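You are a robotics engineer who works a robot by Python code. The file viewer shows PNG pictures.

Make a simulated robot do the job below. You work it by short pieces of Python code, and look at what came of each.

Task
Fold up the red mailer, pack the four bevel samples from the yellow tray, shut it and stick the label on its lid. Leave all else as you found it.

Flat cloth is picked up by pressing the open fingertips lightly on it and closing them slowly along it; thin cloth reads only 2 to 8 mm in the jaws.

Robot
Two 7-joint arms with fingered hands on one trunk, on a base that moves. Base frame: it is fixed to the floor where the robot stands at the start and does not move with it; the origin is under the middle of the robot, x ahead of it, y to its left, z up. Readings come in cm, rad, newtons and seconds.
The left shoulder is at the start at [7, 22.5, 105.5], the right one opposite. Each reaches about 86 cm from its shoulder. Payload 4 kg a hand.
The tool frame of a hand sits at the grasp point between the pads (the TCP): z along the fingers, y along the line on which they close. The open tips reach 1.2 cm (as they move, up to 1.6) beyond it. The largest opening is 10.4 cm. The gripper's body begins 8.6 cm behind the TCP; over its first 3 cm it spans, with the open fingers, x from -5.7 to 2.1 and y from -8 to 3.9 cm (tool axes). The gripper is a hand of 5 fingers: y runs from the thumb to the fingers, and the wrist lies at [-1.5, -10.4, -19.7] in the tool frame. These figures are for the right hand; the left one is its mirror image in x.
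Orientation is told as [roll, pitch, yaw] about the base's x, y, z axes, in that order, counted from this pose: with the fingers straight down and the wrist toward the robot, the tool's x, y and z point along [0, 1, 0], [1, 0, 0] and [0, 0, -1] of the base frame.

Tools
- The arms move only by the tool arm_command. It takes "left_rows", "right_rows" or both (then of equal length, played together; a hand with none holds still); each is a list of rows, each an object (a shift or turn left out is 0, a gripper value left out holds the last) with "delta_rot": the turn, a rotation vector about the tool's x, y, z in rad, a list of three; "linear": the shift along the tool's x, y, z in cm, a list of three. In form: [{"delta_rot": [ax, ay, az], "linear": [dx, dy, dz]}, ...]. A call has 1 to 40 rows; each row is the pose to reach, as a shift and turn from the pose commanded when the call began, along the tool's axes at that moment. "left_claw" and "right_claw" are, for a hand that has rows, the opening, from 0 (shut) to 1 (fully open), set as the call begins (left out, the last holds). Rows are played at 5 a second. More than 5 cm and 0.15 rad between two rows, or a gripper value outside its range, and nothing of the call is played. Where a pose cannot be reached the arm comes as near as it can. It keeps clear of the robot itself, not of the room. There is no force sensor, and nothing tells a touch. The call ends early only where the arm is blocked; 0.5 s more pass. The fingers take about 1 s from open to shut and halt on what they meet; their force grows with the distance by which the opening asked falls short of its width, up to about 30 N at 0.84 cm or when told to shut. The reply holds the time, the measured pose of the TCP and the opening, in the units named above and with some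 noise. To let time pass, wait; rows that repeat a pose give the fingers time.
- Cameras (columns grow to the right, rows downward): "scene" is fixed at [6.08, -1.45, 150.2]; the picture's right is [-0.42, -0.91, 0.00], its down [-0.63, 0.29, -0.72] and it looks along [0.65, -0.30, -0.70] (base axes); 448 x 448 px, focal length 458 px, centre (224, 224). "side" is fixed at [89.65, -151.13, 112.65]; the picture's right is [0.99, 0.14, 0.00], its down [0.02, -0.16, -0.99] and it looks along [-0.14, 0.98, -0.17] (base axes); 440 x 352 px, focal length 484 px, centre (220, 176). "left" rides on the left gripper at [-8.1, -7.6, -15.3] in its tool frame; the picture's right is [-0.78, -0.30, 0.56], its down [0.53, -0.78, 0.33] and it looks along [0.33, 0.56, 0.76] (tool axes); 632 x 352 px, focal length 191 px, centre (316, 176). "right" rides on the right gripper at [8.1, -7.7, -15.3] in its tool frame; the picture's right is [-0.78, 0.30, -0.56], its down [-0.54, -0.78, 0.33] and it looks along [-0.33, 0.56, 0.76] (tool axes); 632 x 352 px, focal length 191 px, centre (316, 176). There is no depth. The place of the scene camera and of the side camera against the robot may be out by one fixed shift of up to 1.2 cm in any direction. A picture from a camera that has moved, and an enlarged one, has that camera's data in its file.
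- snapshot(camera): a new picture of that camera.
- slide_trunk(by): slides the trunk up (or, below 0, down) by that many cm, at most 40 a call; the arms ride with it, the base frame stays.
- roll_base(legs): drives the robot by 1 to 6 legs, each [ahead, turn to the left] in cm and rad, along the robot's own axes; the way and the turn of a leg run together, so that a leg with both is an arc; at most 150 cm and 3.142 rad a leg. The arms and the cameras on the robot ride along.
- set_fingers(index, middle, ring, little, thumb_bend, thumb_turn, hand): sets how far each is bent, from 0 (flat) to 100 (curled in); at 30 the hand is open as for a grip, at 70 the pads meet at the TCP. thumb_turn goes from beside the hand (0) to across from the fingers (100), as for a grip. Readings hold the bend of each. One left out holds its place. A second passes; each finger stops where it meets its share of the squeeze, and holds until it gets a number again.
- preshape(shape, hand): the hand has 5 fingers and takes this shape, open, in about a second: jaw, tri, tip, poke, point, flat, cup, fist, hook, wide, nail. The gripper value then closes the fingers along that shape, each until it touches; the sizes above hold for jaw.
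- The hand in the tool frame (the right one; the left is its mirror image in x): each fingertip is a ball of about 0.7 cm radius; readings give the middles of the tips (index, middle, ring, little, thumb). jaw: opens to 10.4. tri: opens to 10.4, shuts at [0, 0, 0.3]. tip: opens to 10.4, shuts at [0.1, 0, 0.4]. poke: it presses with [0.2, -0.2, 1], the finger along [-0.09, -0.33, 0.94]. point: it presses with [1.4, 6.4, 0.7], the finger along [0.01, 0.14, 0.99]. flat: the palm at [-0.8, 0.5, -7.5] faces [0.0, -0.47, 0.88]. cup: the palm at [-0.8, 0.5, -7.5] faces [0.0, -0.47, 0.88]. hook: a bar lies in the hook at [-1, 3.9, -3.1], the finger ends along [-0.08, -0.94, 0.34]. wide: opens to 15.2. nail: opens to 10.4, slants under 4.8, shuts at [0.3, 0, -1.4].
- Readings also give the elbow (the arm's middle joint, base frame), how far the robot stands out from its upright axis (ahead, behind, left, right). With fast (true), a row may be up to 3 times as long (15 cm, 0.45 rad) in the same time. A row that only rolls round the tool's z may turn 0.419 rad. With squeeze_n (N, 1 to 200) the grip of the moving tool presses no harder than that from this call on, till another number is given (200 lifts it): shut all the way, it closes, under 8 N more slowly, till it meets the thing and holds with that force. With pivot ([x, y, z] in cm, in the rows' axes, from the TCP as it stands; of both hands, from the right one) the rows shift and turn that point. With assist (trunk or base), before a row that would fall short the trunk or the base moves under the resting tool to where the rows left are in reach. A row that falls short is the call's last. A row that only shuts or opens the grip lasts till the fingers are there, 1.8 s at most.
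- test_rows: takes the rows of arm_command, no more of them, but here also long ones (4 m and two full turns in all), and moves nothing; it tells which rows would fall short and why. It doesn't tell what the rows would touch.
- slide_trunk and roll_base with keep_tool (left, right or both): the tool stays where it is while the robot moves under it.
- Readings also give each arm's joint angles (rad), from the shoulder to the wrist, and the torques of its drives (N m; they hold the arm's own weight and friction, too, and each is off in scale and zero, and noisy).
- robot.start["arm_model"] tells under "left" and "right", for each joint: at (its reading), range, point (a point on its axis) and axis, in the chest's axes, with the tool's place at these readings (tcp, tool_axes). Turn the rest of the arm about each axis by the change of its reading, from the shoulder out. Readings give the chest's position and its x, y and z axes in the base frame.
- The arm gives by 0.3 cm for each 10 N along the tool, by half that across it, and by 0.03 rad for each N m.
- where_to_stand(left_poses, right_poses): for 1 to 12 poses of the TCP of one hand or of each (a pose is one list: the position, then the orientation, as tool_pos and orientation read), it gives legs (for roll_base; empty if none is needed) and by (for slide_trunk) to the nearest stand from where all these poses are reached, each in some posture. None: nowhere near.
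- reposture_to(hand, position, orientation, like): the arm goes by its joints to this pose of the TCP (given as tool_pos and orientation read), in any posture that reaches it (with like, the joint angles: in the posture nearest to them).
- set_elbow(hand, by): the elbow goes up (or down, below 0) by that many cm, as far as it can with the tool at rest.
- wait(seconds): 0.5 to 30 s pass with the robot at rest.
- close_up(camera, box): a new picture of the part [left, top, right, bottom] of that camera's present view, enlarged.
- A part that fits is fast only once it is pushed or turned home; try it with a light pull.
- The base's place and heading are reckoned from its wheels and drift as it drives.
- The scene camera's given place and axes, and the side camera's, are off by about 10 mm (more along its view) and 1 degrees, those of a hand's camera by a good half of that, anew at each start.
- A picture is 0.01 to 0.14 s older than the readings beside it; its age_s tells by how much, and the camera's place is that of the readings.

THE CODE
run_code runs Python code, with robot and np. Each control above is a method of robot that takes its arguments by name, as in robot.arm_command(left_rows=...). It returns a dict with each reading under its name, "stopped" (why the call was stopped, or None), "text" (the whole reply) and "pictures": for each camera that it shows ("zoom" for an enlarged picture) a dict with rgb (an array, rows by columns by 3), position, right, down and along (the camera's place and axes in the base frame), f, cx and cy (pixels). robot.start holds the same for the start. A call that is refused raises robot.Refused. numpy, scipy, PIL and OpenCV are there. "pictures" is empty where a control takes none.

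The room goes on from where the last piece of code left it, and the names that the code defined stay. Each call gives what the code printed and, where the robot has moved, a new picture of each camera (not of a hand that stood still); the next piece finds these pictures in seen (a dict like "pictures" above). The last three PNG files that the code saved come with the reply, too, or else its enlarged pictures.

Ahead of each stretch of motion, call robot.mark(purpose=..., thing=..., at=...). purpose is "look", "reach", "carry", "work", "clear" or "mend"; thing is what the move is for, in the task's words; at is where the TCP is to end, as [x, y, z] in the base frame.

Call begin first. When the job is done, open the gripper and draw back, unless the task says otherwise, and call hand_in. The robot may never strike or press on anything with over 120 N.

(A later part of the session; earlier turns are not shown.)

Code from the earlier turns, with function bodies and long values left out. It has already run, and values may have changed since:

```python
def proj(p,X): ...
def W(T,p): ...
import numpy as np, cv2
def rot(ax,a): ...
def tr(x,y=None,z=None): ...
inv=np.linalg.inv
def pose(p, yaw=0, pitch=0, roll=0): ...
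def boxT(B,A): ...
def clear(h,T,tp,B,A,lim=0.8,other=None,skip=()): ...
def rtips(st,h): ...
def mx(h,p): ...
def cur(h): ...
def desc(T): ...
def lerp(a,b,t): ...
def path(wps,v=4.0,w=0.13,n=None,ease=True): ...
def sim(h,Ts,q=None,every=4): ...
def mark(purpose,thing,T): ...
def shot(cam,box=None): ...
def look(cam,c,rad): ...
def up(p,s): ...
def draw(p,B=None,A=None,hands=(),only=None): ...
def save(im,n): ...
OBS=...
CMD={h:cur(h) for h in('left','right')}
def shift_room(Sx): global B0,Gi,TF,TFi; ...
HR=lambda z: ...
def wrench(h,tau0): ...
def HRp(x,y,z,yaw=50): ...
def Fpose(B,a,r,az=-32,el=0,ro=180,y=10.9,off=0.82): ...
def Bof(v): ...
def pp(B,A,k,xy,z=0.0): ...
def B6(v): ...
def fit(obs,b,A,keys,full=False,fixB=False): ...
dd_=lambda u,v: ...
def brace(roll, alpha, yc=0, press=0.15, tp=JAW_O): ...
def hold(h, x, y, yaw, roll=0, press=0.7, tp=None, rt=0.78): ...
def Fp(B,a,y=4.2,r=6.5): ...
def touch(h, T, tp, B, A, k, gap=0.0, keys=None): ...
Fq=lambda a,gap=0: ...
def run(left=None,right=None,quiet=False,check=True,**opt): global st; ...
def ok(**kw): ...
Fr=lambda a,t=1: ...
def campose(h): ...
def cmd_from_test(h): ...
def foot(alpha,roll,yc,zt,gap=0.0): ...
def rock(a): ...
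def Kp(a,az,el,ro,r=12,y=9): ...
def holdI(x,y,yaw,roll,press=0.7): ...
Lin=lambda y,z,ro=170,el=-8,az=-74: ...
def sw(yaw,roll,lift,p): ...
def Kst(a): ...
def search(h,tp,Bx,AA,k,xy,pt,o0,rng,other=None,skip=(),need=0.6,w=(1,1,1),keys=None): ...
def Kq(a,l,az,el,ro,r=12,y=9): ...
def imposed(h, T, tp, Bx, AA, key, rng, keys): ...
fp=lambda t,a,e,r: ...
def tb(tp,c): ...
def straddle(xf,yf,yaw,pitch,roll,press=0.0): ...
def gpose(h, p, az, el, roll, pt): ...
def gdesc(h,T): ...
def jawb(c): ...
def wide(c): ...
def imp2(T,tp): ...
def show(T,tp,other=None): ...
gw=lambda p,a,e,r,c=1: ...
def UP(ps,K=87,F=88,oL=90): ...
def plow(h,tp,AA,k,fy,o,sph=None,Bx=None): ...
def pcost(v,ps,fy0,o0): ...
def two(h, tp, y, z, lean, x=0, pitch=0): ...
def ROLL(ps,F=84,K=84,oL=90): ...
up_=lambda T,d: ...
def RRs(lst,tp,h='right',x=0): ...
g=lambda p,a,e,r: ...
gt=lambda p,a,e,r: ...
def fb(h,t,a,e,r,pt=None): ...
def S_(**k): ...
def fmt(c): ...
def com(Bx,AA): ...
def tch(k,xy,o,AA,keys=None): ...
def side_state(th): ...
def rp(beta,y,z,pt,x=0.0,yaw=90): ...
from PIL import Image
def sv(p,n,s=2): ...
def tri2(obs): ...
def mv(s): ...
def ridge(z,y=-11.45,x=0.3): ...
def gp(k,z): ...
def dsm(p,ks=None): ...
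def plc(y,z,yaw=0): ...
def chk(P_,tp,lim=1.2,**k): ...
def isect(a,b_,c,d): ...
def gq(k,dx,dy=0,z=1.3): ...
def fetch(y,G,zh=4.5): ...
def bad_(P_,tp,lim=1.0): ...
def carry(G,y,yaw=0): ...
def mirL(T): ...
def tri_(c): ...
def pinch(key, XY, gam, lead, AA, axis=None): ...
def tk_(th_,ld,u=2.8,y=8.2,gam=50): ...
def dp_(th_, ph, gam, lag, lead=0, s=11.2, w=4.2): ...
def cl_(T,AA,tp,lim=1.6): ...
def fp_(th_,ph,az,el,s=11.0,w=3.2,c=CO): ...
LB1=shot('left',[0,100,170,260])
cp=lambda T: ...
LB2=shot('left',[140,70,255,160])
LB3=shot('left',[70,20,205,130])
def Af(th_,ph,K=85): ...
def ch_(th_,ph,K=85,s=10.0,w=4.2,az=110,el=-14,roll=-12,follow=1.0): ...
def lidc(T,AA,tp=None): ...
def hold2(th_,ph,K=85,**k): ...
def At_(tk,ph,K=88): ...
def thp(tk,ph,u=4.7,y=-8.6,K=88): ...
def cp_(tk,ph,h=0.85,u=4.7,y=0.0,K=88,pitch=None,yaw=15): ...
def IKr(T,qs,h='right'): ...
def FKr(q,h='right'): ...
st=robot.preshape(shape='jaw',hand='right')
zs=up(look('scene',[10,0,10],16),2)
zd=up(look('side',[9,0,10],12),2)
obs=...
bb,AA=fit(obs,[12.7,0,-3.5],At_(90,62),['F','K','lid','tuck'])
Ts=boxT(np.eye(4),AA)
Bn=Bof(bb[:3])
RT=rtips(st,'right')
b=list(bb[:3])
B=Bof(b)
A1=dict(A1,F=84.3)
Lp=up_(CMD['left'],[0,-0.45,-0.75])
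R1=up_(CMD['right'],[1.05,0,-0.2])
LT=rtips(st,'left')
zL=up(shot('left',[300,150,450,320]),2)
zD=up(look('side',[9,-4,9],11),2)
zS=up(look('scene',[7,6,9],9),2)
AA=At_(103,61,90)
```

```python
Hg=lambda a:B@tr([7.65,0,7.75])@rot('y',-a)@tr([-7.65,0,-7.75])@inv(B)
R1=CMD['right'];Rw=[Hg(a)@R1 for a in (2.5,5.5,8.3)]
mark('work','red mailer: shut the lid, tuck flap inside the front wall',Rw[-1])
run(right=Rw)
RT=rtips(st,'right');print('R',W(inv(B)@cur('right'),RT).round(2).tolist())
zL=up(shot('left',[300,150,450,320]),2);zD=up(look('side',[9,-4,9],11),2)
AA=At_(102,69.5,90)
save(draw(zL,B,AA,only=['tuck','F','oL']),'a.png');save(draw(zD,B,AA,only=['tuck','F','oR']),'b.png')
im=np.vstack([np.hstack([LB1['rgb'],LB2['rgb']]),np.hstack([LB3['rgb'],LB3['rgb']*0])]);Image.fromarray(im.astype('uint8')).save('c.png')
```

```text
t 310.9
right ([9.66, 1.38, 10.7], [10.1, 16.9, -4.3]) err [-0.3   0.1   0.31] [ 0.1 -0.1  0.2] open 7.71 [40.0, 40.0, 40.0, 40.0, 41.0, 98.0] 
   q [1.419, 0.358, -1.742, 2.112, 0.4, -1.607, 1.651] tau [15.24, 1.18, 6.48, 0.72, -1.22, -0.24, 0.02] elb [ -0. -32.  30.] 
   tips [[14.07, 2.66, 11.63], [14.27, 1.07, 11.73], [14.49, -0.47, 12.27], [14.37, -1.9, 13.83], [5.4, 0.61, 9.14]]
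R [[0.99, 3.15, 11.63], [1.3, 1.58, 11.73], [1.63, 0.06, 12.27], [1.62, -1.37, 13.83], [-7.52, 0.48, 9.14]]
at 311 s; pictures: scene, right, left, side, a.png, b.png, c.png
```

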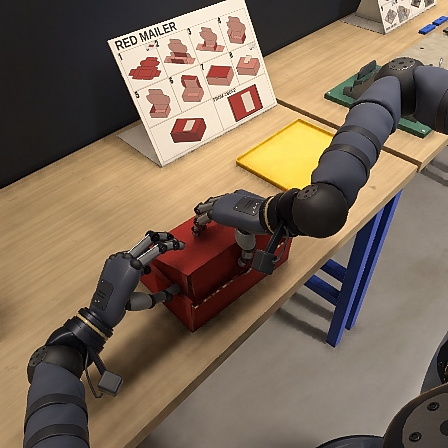

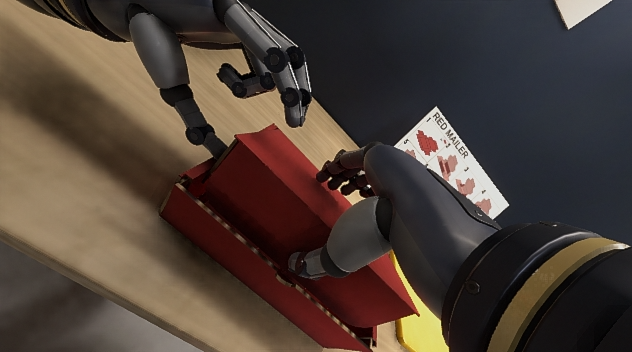

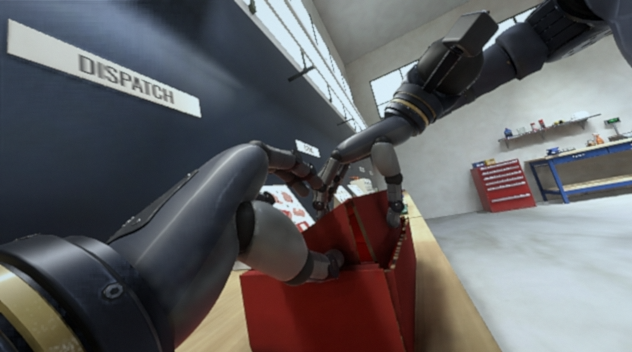

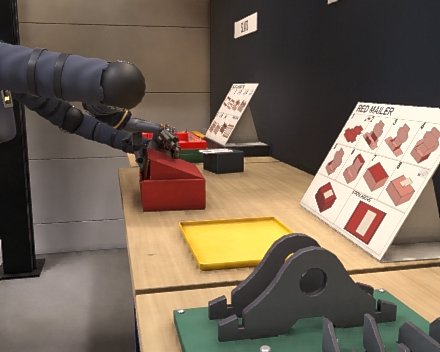

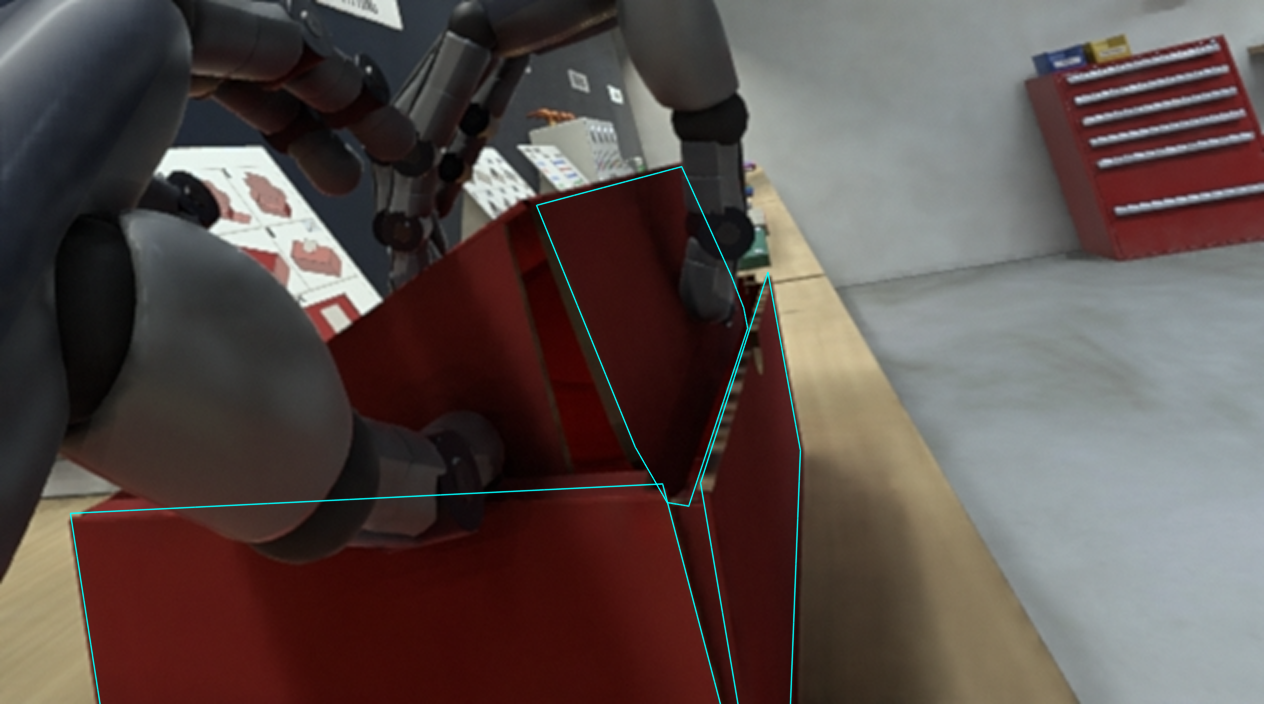

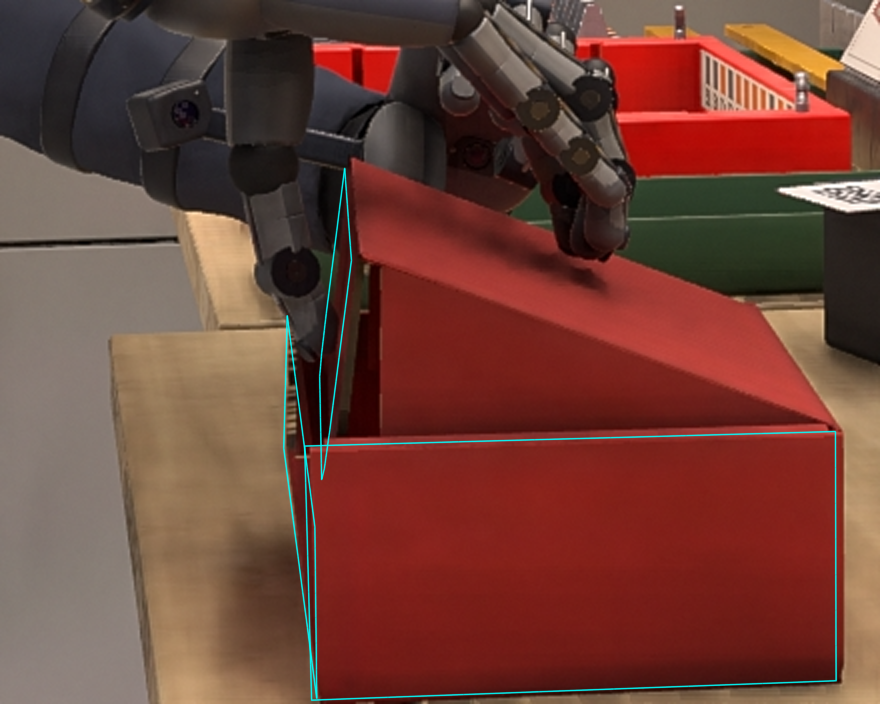

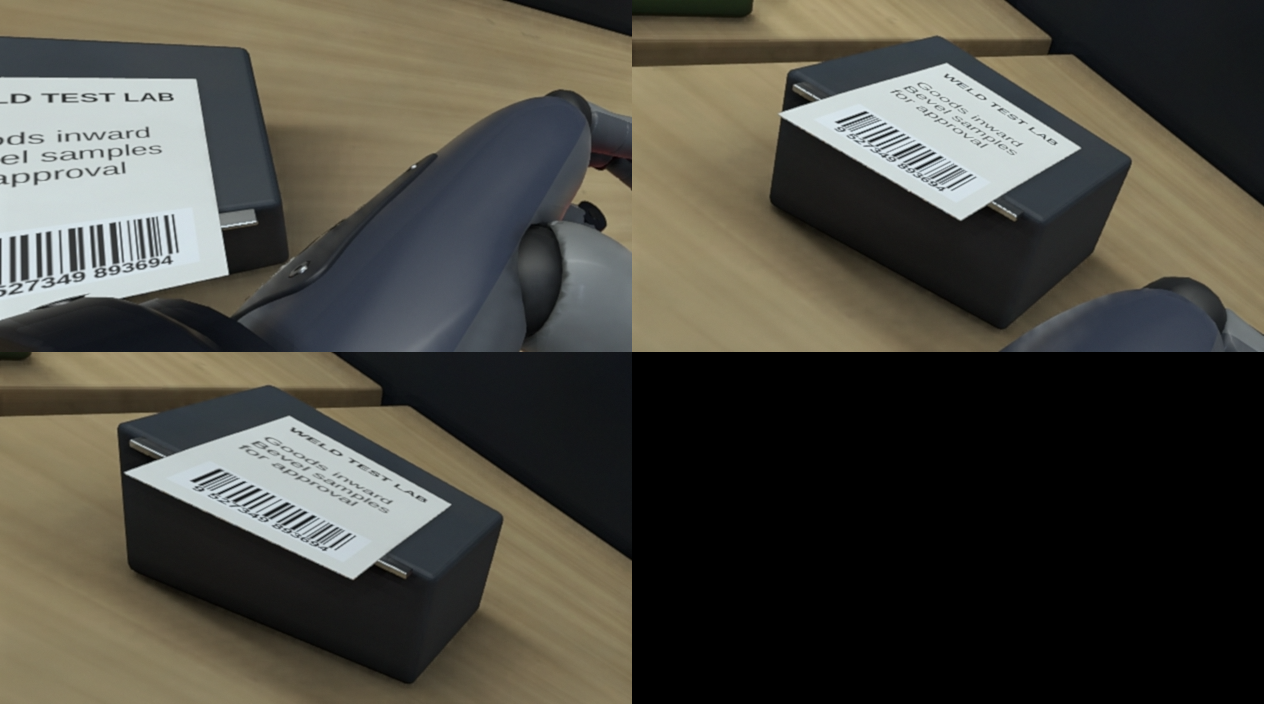

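```python
zl=up(look('side',[35,40,7],10),2);save(zl['rgb'],'a.png')
A_=np.array
pts_={'FL':[(LB2,A_([147,115])),(LB3,A_([124,121]))],'BL':[(LB2,A_([315,63])),(LB3,A_([290,64]))],
'BR':[(LB2,A_([449,149])),(LB3,A_([451,152])),(LB1,A_([195,79]))],'FR':[(LB2,A_([329,220])),(LB3,A_([355,228])),(LB1,A_([229,274]))],
'lipR':[(LB2,A_([385,219])),(LB3,A_([408,224])),(LB1,A_([257,223]))],'boxFRbot':[(LB2,A_([373,327])),(LB3,A_([411,332])),(LB1,A_([288,259]))]}
for k,v in pts_.items():
    X,r=tri2(v);print(k,X.round(2),r,proj(zl,X).round())
print([p['position'].round(1) for p in (LB1,LB2,LB3)])
```

```text
FL [27.4  41.97  8.21] [[-0.02, -0.07], [0.05, 0.08]] [164. 308.]
BL [37.11 43.61  8.97] [[-0.01, -0.05], [0.02, 0.06]] [483. 266.]
BR [41.22 38.03  7.49] [[0.02, -0.11], [-0.06, 0.11], [0.07, -0.02]] [670. 338.]
FR [29.96 35.36  7.49] [[0.04, -0.04], [-0.12, 0.03], [0.08, -0.04]] [298. 362.]
lipR [32.6  34.74  7.38] [[-0.0, -0.08], [-0.11, 0.07], [0.13, -0.07]] [397. 366.]
boxFRbot [33.8  34.14  0.21] [[-0.03, 0.0], [-0.02, 0.0], [0.04, -0.03]] [444. 625.]
[array([18.7, 31.3, 33.5]), array([ 3.7, 16.6, 29.4]), array([ 1.6, 17.4, 29.1])]
at 311 s; pictures: a.png
```

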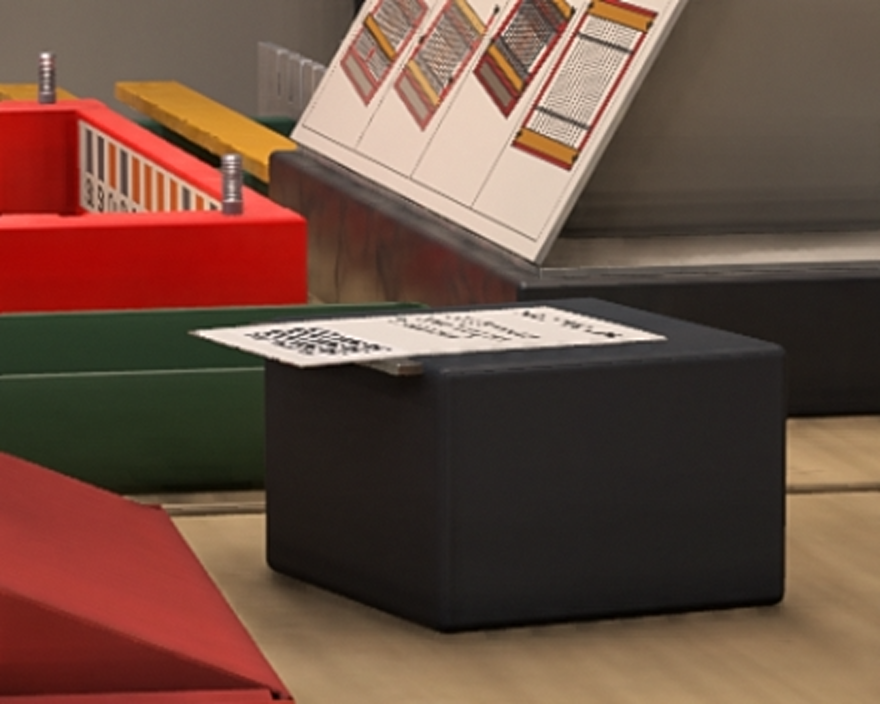

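```python
for k,uv in {'FL':(190,332),'FR':(302,366),'BR':(666,338),'BL':(556,307),'lipR':(398,371),'boxFRbot':(444,630)}.items():
    X,r=tri2(pts_[k]+[(zl,A_(uv))]);print(k,X.round(2),r);globals()['p'+k]=X
print(np.linalg.norm(pFL-pFR),np.linalg.norm(pBR-pFR),np.linalg.norm(pBL-pFL),np.degrees(np.arctan2(*(pBR-pFR)[[1,0]])),np.degrees(np.arctan2(*(pBL-pFL)[[1,0]])))
```

```text
FL [28.35 42.94  7.38] [[0.02, -0.06], [-0.02, 0.1], [0.01, -0.02]]
FR [30.04 35.41  7.4 ] [[0.05, -0.01], [-0.11, 0.07], [0.05, -0.08], [-0.02, -0.02]]
BR [41.14 38.    7.52] [[0.0, -0.11], [-0.08, 0.11], [0.09, 0.01], [0.04, -0.03]]
BL [39.78 45.67  7.41] [[0.09, -0.05], [-0.07, 0.05], [-0.02, 0.02]]
lipR [32.65 34.78  7.3 ] [[-0.01, -0.04], [-0.12, 0.11], [0.1, -0.08], [0.02, -0.05]]
boxFRbot [33.84 34.17  0.12] [[-0.04, 0.04], [-0.03, 0.04], [0.02, -0.03], [0.04, -0.05]]
7.717262478508229 11.403286650434453 11.747980550049517 13.14146107234147 13.43491029275238
at 311 s; pictures: none, as the robot has not moved
```

```python
LY=13.2;LF=tr([29.2,39.18,7.4])@rot('z',LY)      # label frame: origin at the middle of its front edge
def lg(d=1.35,pt=62,yaw=0): return LF@tr([d,0,0])@pose([0,0,0],yaw,pt,0)@tr([0,0,-0.32])
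GL=lg();GLpre=tr(-LF[:3,0]*5.0)@GL
OBS['disp']=(LF,[2.4,-6.0,-7.4],[15,6.0,0.0])
for c in (0,0.2,0.3):print(c,W(inv(LF)@GL,mx('left',tri_(c))).round(2).tolist(),fmt(clear('left',GL,tri_(c),B,At_(88,90),3)))
L_=CMD['left']
Lw=path([L_,up_(L_,[0,0.8,1.6]),up_(lerp(L_,GLpre,0.15),[0,2.5,3.5]),up_(lerp(L_,GLpre,0.55),[3.5,-1.5,4.0]),GLpre])
for T in Lw:print(desc(T),fmt(clear('left',T,tri_(0.6),B,At_(100,70),2.0)))
sim('left',Lw+[GL],every=3)
```

```text
0 [[1.71, -0.89, 0.62], [1.74, 0.89, 0.61], [-4.25, 2.5, 2.07], [-4.79, 3.7, 2.13], [0.94, -0.0, -0.63]] {'disp': ('middle2', 0.18)}
0.2 [[2.2, -0.89, 1.54], [2.23, 0.89, 1.53], [-4.25, 2.5, 2.07], [-4.79, 3.7, 2.13], [0.45, -0.0, -1.55]] {'disp': ('middle2', 0.82)}
0.3 [[2.45, -0.89, 2.0], [2.47, 0.89, 1.98], [-4.25, 2.5, 2.07], [-4.79, 3.7, 2.13], [0.2, -0.0, -2.01]] {'disp': ('middle2', 1.26)}
([11.12, 11.45, 13.04], [-51.3, 61.9, -42.0]) {'eFL': ('thumb2', 1.29), 'dL': ('thumb2', 0.8), 'oL': ('thumb2', 1.05), 'sL': ('thumb2', 1.05), 'iL': ('thumb2', 1.3)}
([11.9, 14.17, 13.93], [-47.8, 61.3, -39.9]) {}
([12.94, 16.45, 14.26], [-43.2, 60.6, -37.0]) {}
([14.27, 18.21, 14.28], [-38.8, 60.0, -33.9]) {}
([15.96, 19.52, 14.19], [-34.3, 59.6, -30.9]) {}
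([17.81, 20.56, 14.03], [-29.6, 59.2, -27.9]) {}
([19.61, 21.53, 13.82], [-25.0, 59.0, -25.0]) {}
([21.18, 22.61, 13.57], [-20.4, 58.9, -22.0]) {}
([22.3, 24.02, 13.27], [-15.9, 59.0, -18.9]) {}
([23.07, 25.81, 12.82], [-11.5, 59.2, -15.7]) {}
([23.78, 27.82, 12.13], [-7.0, 59.4, -12.6]) {}
([24.39, 30.0, 11.27], [-2.4, 59.8, -9.6]) {}
([24.87, 32.33, 10.26], [2.2, 60.3, -6.7]) {}
([25.2, 34.79, 9.16], [6.9, 61.0, -3.8]) {}
([25.35, 36.97, 8.16], [10.9, 61.6, -1.4]) {}
([25.37, 38.28, 7.55], [13.2, 62.0, 0.0]) {}
0 [ 0.82  0.81 -1.18  1.34 -0.01  1.14  1.45] 0.0 elb [-16.  45.  20.] wr [12. 34. 10.]
3 [ 0.71  1.01 -1.05  1.5   0.11  0.87  1.31] 0.0 elb [-21.  50.  22.] wr [ 7. 39. 13.]
6 [ 0.55  1.02 -0.86  1.61  0.27  0.49  1.04] 0.0 elb [-23.  50.  21.] wr [ 5. 39. 14.]
9 [ 0.26  0.84 -0.43  1.7   0.35  0.12  0.66] 0.0 elb [-26.  46.  14.] wr [ 4. 37. 13.]
12 [ 0.11  0.46 -0.05  1.69  0.14 -0.07  0.39] 0.0 elb [-28.  37.   6.] wr [ 3. 35. 11.]
15 [ 0.14  0.15  0.2   1.59 -0.09 -0.03  0.21] 0.0 elb [-27.  28.   4.] wr [ 3. 35.  8.]
16 [ 0.29  0.17  0.18  1.39 -0.1   0.02  0.21] 0.0 elb [-22.  28.   5.] wr [ 8. 36.  8.]
at 311 s; pictures: none, as the robot has not moved
```

```python
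GL=lg(1.55,59);GLpre=tr(-LF[:3,0]*5.0)@GL
Lw=[L_]*2+path([L_,up_(L_,[0,0.8,1.6]),up_(lerp(L_,GLpre,0.15),[0,2.5,3.5]),up_(lerp(L_,GLpre,0.55),[3.5,-1.5,4.0]),GLpre])
RT=rtips(st,'right');fm=RT[:2].mean(0)
def pr_(x,z,pt):
    T=rot('y',-pt)@pose([0,0,0],15,0,0);return B@tr(np.array([x,2.3,z])-T[:3,:3]@fm)@T
print(W(inv(B)@CMD['right'],fm).round(2),desc(inv(B)@CMD['right']))
KS=[CMD['right'],pr_(0.75,11.0,13),pr_(0.45,9.8,5),pr_(0.3,8.7,-3),pr_(0.3,8.1,-7)]
for T in KS:print(W(inv(B)@T,RT[[0,1,4]]).round(2).tolist())
Rw=path(KS,v=0.8);print(len(Rw),len(Lw))
mark('work','red mailer: press the lid shut',Rw[-1])
run(left=Lw,right=Rw,left_claw=0.6)
RT=rtips(st,'right');print('R',W(inv(B)@cur('right'),RT).round(2).tolist())
AA=At_(88,90,88)
zD=up(look('side',[12,-4,7],12),2);save(draw(zD,B,AA,only=['lid','F','oR']),'a.png')
zs=up(look('scene',[12,0,6],16),2);save(zs['rgb'],'b.png')
```

```text
[ 1.46  2.27 11.36] ([-3.01, 1.47, 10.38], [14.1, 16.8, -4.4])
[[1.3, 3.06, 11.3], [1.61, 1.48, 11.41], [-7.22, 0.41, 8.83]]
[[0.57, 3.08, 10.96], [0.93, 1.52, 11.04], [-8.04, 0.2, 9.15]]
[[0.27, 3.08, 9.78], [0.63, 1.52, 9.82], [-8.51, 0.2, 9.19]]
[[0.12, 3.08, 8.71], [0.48, 1.52, 8.69], [-8.66, 0.2, 9.34]]
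[[0.12, 3.08, 8.12], [0.48, 1.52, 8.08], [-8.59, 0.2, 9.36]]
6 18
t 314.9
left ([25.6, 38.46, 7.8], [14.4, 59.9, -1.3]) err [0.03 0.13 0.23] [-0.4 -1.   0. ] open 6.34 [46.0, 46.0, 95.0, 96.0, 45.0, 100.0] 
   q [0.14, 0.176, 0.185, 1.623, -0.162, -0.106, 0.319] tau [9.61, 4.44, 1.2, 6.87, -0.09, 1.08, -0.04] elb [-27.  28.   4.] 
   tips [[28.04, 38.16, 10.85], [27.62, 39.86, 10.83], [20.04, 39.75, 9.93], [19.12, 40.73, 10.17], [23.91, 38.02, 4.16]]
right ([8.94, 1.26, 9.32], [10.8, -6.0, 1.8]) err [0.12 0.   0.27] [ 0.2 -0.8 -0.2] open 7.75 [40.0, 40.0, 40.0, 41.0, 40.0, 99.0] 
   q [1.419, 0.407, -1.585, 1.953, 0.881, -1.435, 1.435] tau [14.51, 0.57, 5.72, 1.98, 0.26, 0.0, -0.07] elb [ -1. -33.  31.] 
   tips [[13.33, 2.65, 8.45], [13.58, 1.05, 8.41], [14.03, -0.49, 8.76], [14.35, -1.99, 10.12], [4.42, 0.42, 9.57]]
R [[0.25, 3.08, 8.45], [0.61, 1.52, 8.41], [1.17, 0.01, 8.76], [1.59, -1.47, 10.12], [-8.48, 0.22, 9.57]]
at 315 s; pictures: scene, right, left, side, a.png, b.png
```

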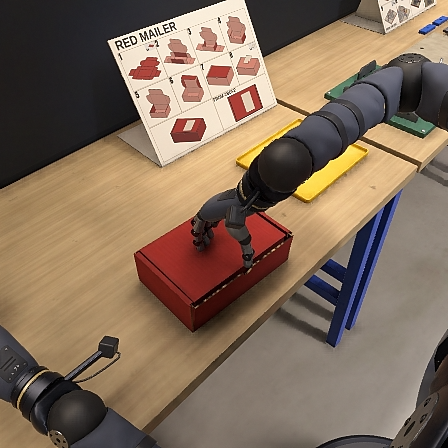

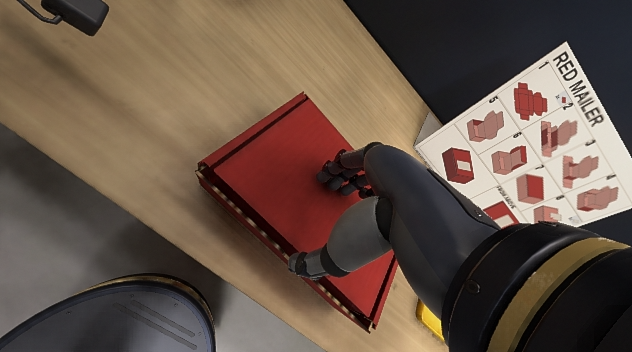

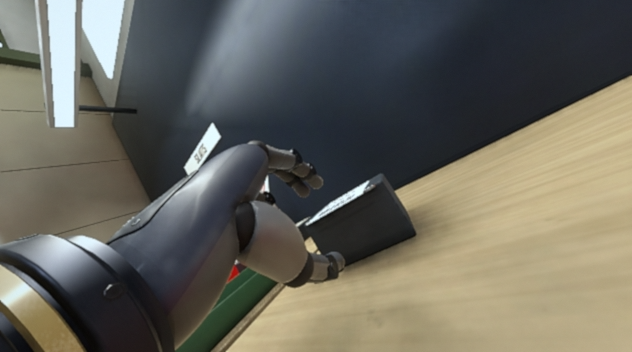

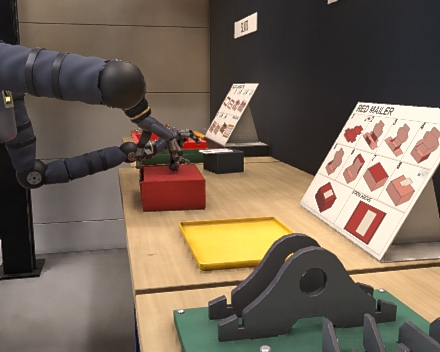

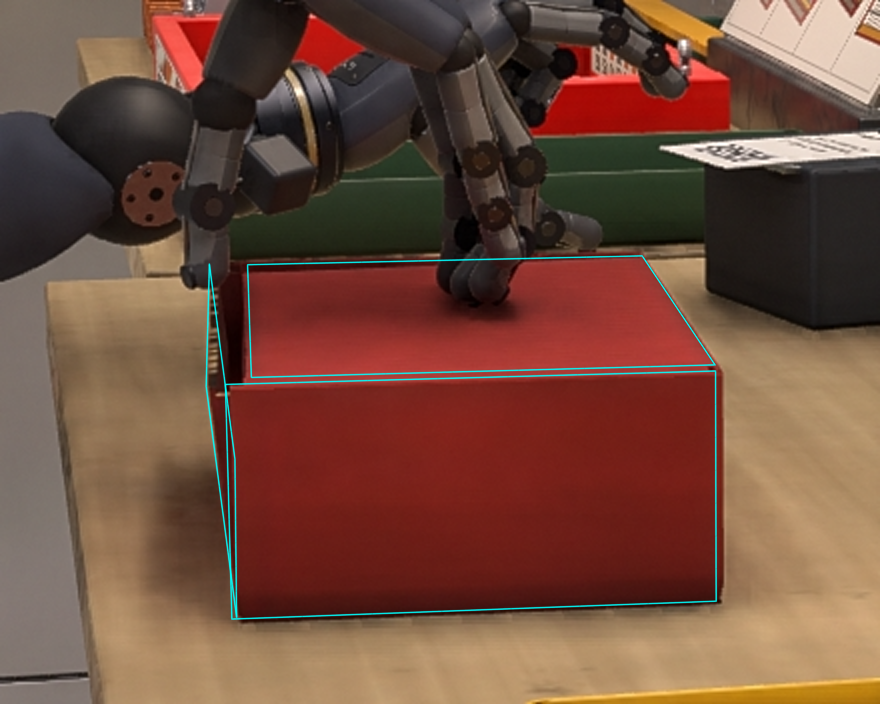

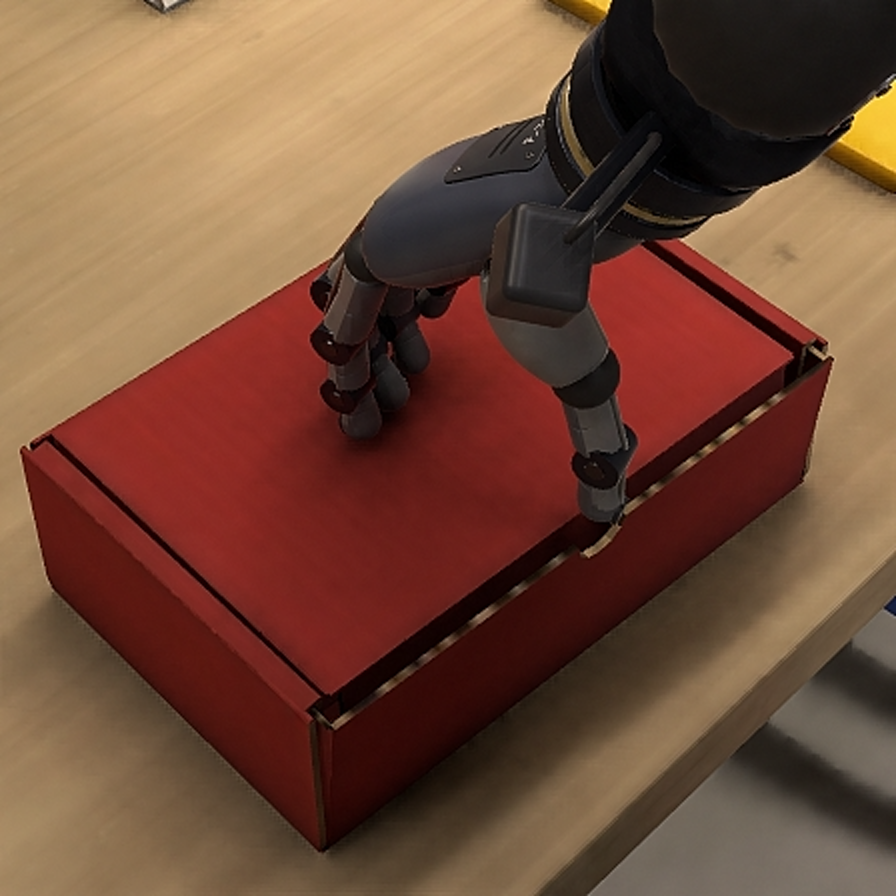

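```python
eL=cur('left')[:3,3]-CMD['left'][:3,3]+np.array([0,0,0.0]);print(eL)
R_=CMD['right'];Rw=[up_(R_,[0,0,z]) for z in (0.35,0.9,1.8,2.6)]
mark('reach','label',GL)
run(left=path([CMD['left'],cp(GL)],n=4),right=Rw,left_claw=0.28)
zD=up(look('side',[12,-4,7],12),2);save(draw(zD,B,AA,only=['F','oR']),'a.png')
zl=up(look('side',[31,39,7],7),2);save(zl['rgb'],'b.png')
zk=shot('left',[280,150,410,280]);sv(zk,'c',2)
print(W(inv(LF)@cur('left'),mx('left',rtips(st,'left'))).round(2).tolist())
```

```text
[0.03001575 0.12580872 0.2309835 ]
t 316.7
left ([30.32, 39.52, 7.63], [14.4, 59.9, -1.3]) err [-0.09  0.17  0.29] [-0.4 -1.   0. ] open 2.93 [59.0, 59.0, 95.0, 96.0, 59.0, 100.0] 
   q [0.293, 0.19, 0.166, 1.426, -0.168, -0.058, 0.309] tau [11.16, 5.29, 0.91, 7.19, 0.02, 1.28, 0.04] elb [-22.  29.   5.] 
   tips [[31.9, 38.99, 9.29], [31.47, 40.71, 9.35], [24.76, 40.81, 9.76], [23.84, 41.79, 10.0], [29.46, 39.29, 5.53]]
right ([8.78, 1.28, 11.84], [10.8, -6.5, 1.9]) err [-0.04  0.02  0.19] [ 0.1 -0.3 -0.2] open 7.74 [40.0, 40.0, 40.0, 41.0, 40.0, 99.0] 
   q [1.477, 0.41, -1.56, 1.963, 0.96, -1.459, 1.428] tau [16.32, 0.91, 7.22, 1.32, -0.42, 0.13, -0.03] elb [ -0. -34.  33.] 
   tips [[13.17, 2.66, 10.93], [13.42, 1.07, 10.89], [13.87, -0.48, 11.24], [14.2, -1.98, 12.59], [4.27, 0.43, 12.13]]
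[[2.59, -0.8, 1.89], [2.56, 0.97, 1.95], [-3.95, 2.6, 2.36], [-4.62, 3.77, 2.6], [0.27, 0.05, -1.87]]
at 317 s; pictures: scene, right, left, side, a.png, b.png, c.png
```

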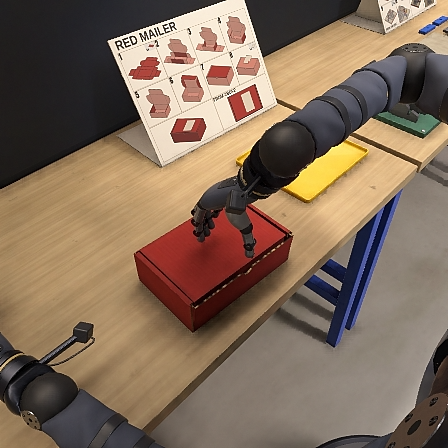

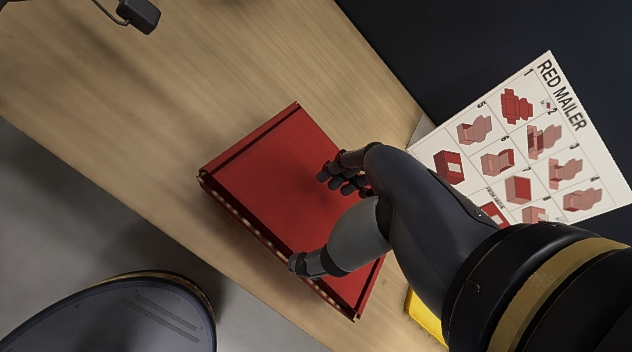

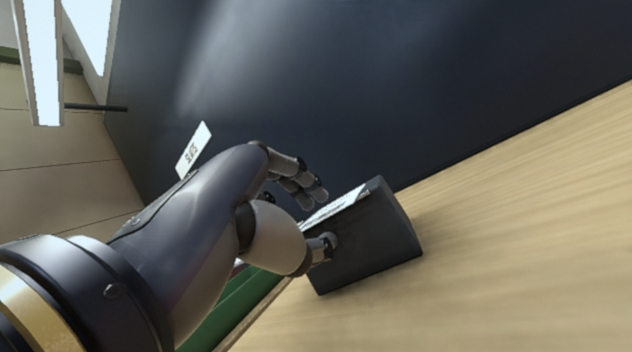

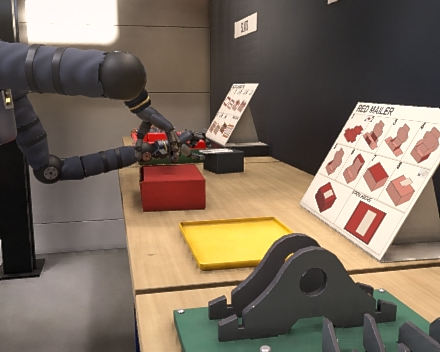

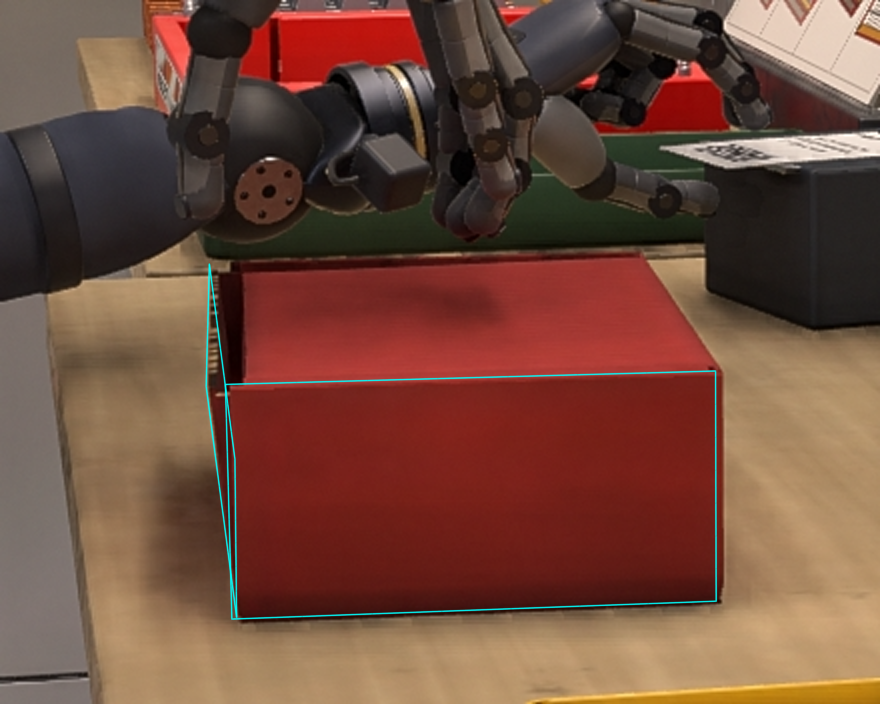

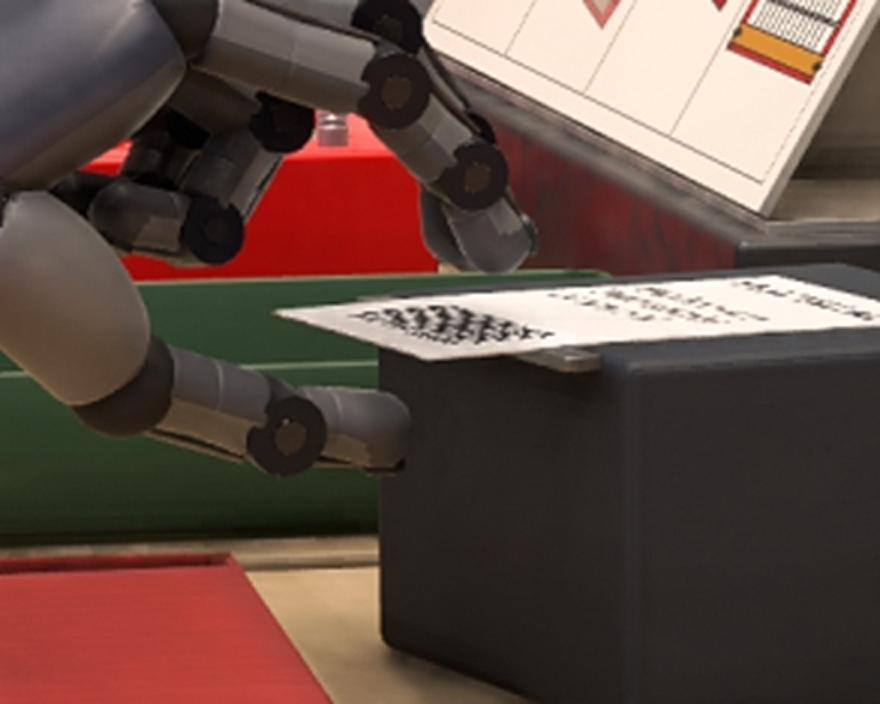

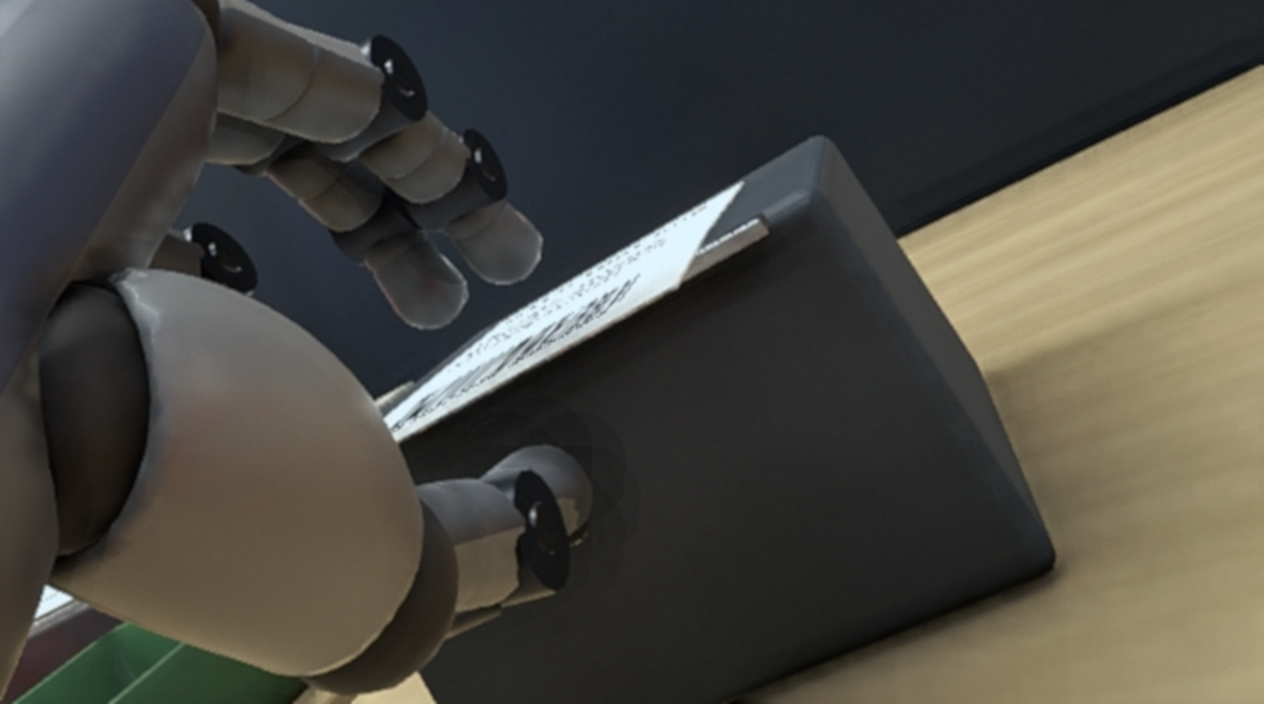

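```python
T=tr(LF[:3,0]*0.15)@CMD['left']
mark('reach','label',T)
run(left=[T,T,T,T],left_claw=0.0,squeeze_n=10)
print(W(inv(LF)@cur('left'),mx('left',rtips(st,'left'))).round(2).tolist())
zl=up(look('side',[33,39,7],9),2);save(zl['rgb'],'b.png')
zk=shot('left',[280,150,410,280]);sv(zk,'c',2)
```

```text
t 318.0
left ([30.5, 39.47, 7.67], [14.4, 60.1, -1.3]) err [-0.06  0.09  0.33] [-0.4 -1.2  0.1] open 0.03 [69.0, 69.0, 95.0, 96.0, 69.0, 100.0] 
   q [0.298, 0.19, 0.166, 1.421, -0.168, -0.056, 0.309] tau [10.08, 4.23, 0.9, 6.03, -0.06, 0.67, -0.06] elb [-21.  29.   5.] 
   tips [[31.42, 38.71, 8.13], [31.04, 40.56, 8.05], [24.93, 40.75, 9.78], [24.01, 41.72, 10.02], [30.21, 39.33, 6.6]]
[[2.06, -0.96, 0.73], [2.11, 0.93, 0.65], [-3.8, 2.5, 2.38], [-4.47, 3.66, 2.62], [1.02, -0.08, -0.8]]
at 318 s; pictures: scene, left, side, b.png, c.png
```

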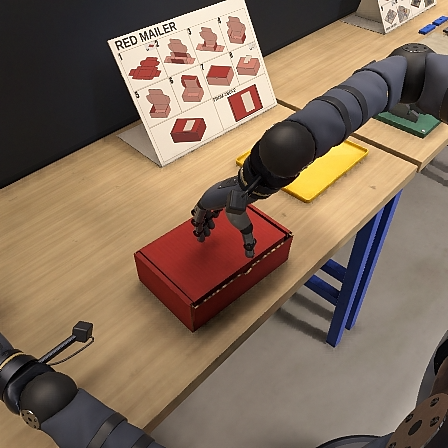

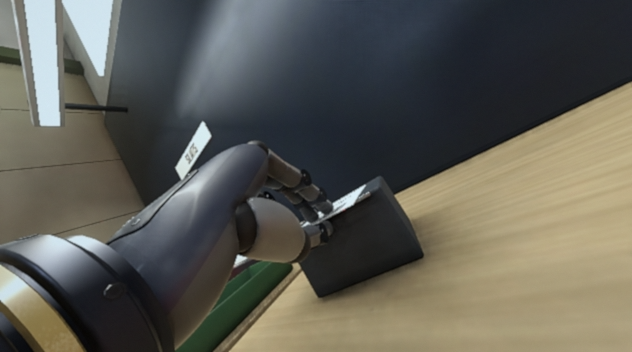

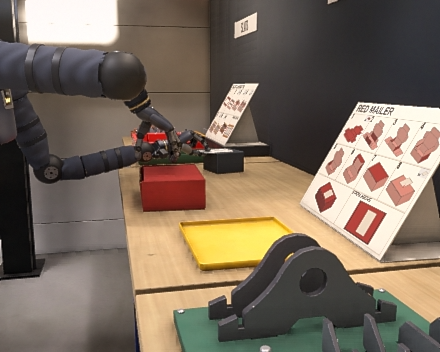

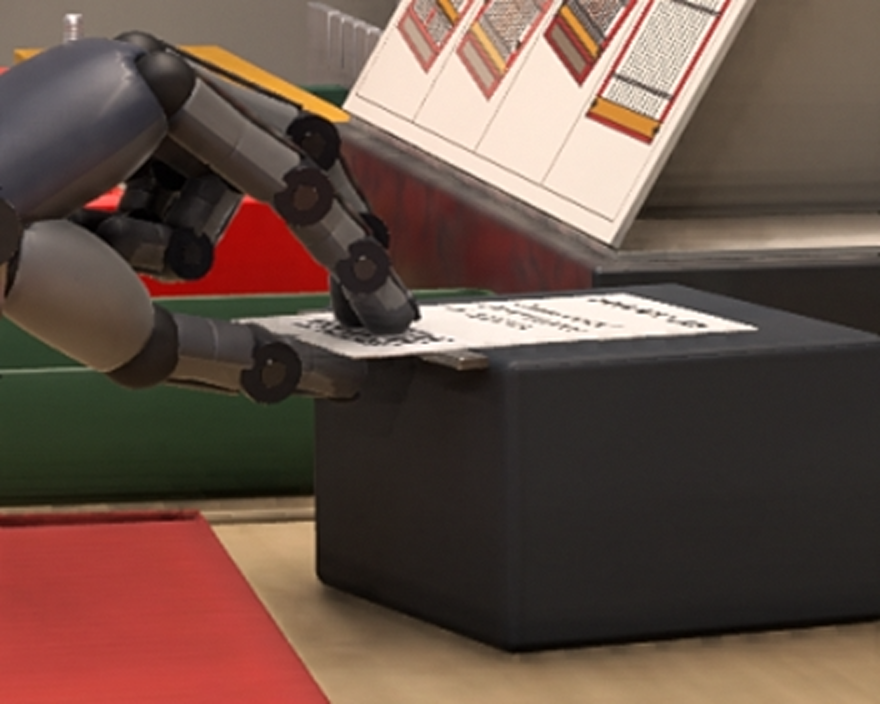

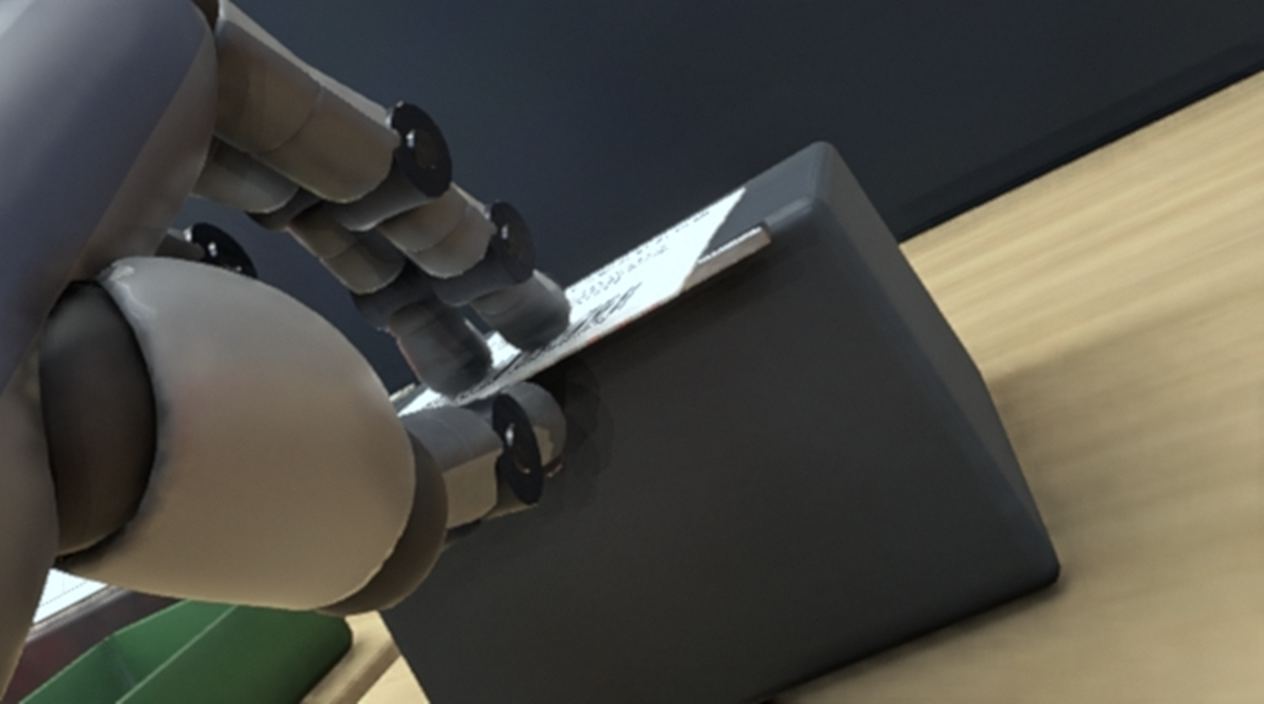

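```python
L_=CMD['left']
def lg2(d,z,pt): return cp(LF@tr([d,0,z])@pose([0,0,0],0,pt,0)@tr([0,0,-0.32]))
Lw=path([L_,lg2(1.4,1.0,61),lg2(0.5,3.2,68),lg2(-1.5,6.0,76)],v=1.3)
print(len(Lw));sim('left',Lw,every=3)
mark('carry','label: peel it off the dispenser',Lw[-1])
run(left=Lw)
print(rtips(st,'left').round(2).tolist())
zl=up(look('side',[32,39,10],10),2);save(zl['rgb'],'b.png')
zk=shot('left',[270,110,450,280]);sv(zk,'c',2)
```

```text
7
0 [ 0.29  0.19  0.16  1.43 -0.17 -0.06  0.3 ] 0.0 elb [-22.  29.   5.] wr [ 8. 36.  9.]
3 [ 0.26  0.14  0.22  1.47 -0.2   0.11  0.28] 0.0 elb [-23.  27.   4.] wr [ 7. 35.  8.]
6 [ 0.23  0.11  0.25  1.51 -0.2   0.21  0.26] 0.0 elb [-24.  26.   4.] wr [ 6. 35.  8.]
t 319.7
left ([27.27, 38.78, 13.34], [16.2, 77.0, -3.2]) err [-0.14  0.14  0.09] [-0.5 -1.2 -0.1] open 0.0 [70.0, 71.0, 100.0, 100.0, 69.0, 100.0] 
   q [0.234, 0.106, 0.26, 1.503, -0.19, 0.244, 0.262] tau [10.71, 3.7, 0.64, 6.63, 0.07, 1.15, -0.03] elb [-24.  26.   4.] 
   tips [[27.95, 38.04, 13.55], [27.44, 39.74, 13.68], [20.37, 39.74, 14.2], [19.64, 40.86, 14.26], [27.35, 38.78, 12.55]]
[[0.88, 0.31, 0.44], [-0.89, 0.43, 0.3], [-2.49, -0.59, -6.54], [-3.74, -0.62, -7.0], [0.01, -0.75, 0.26]]
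at 320 s; pictures: scene, left, side, b.png, c.png
```

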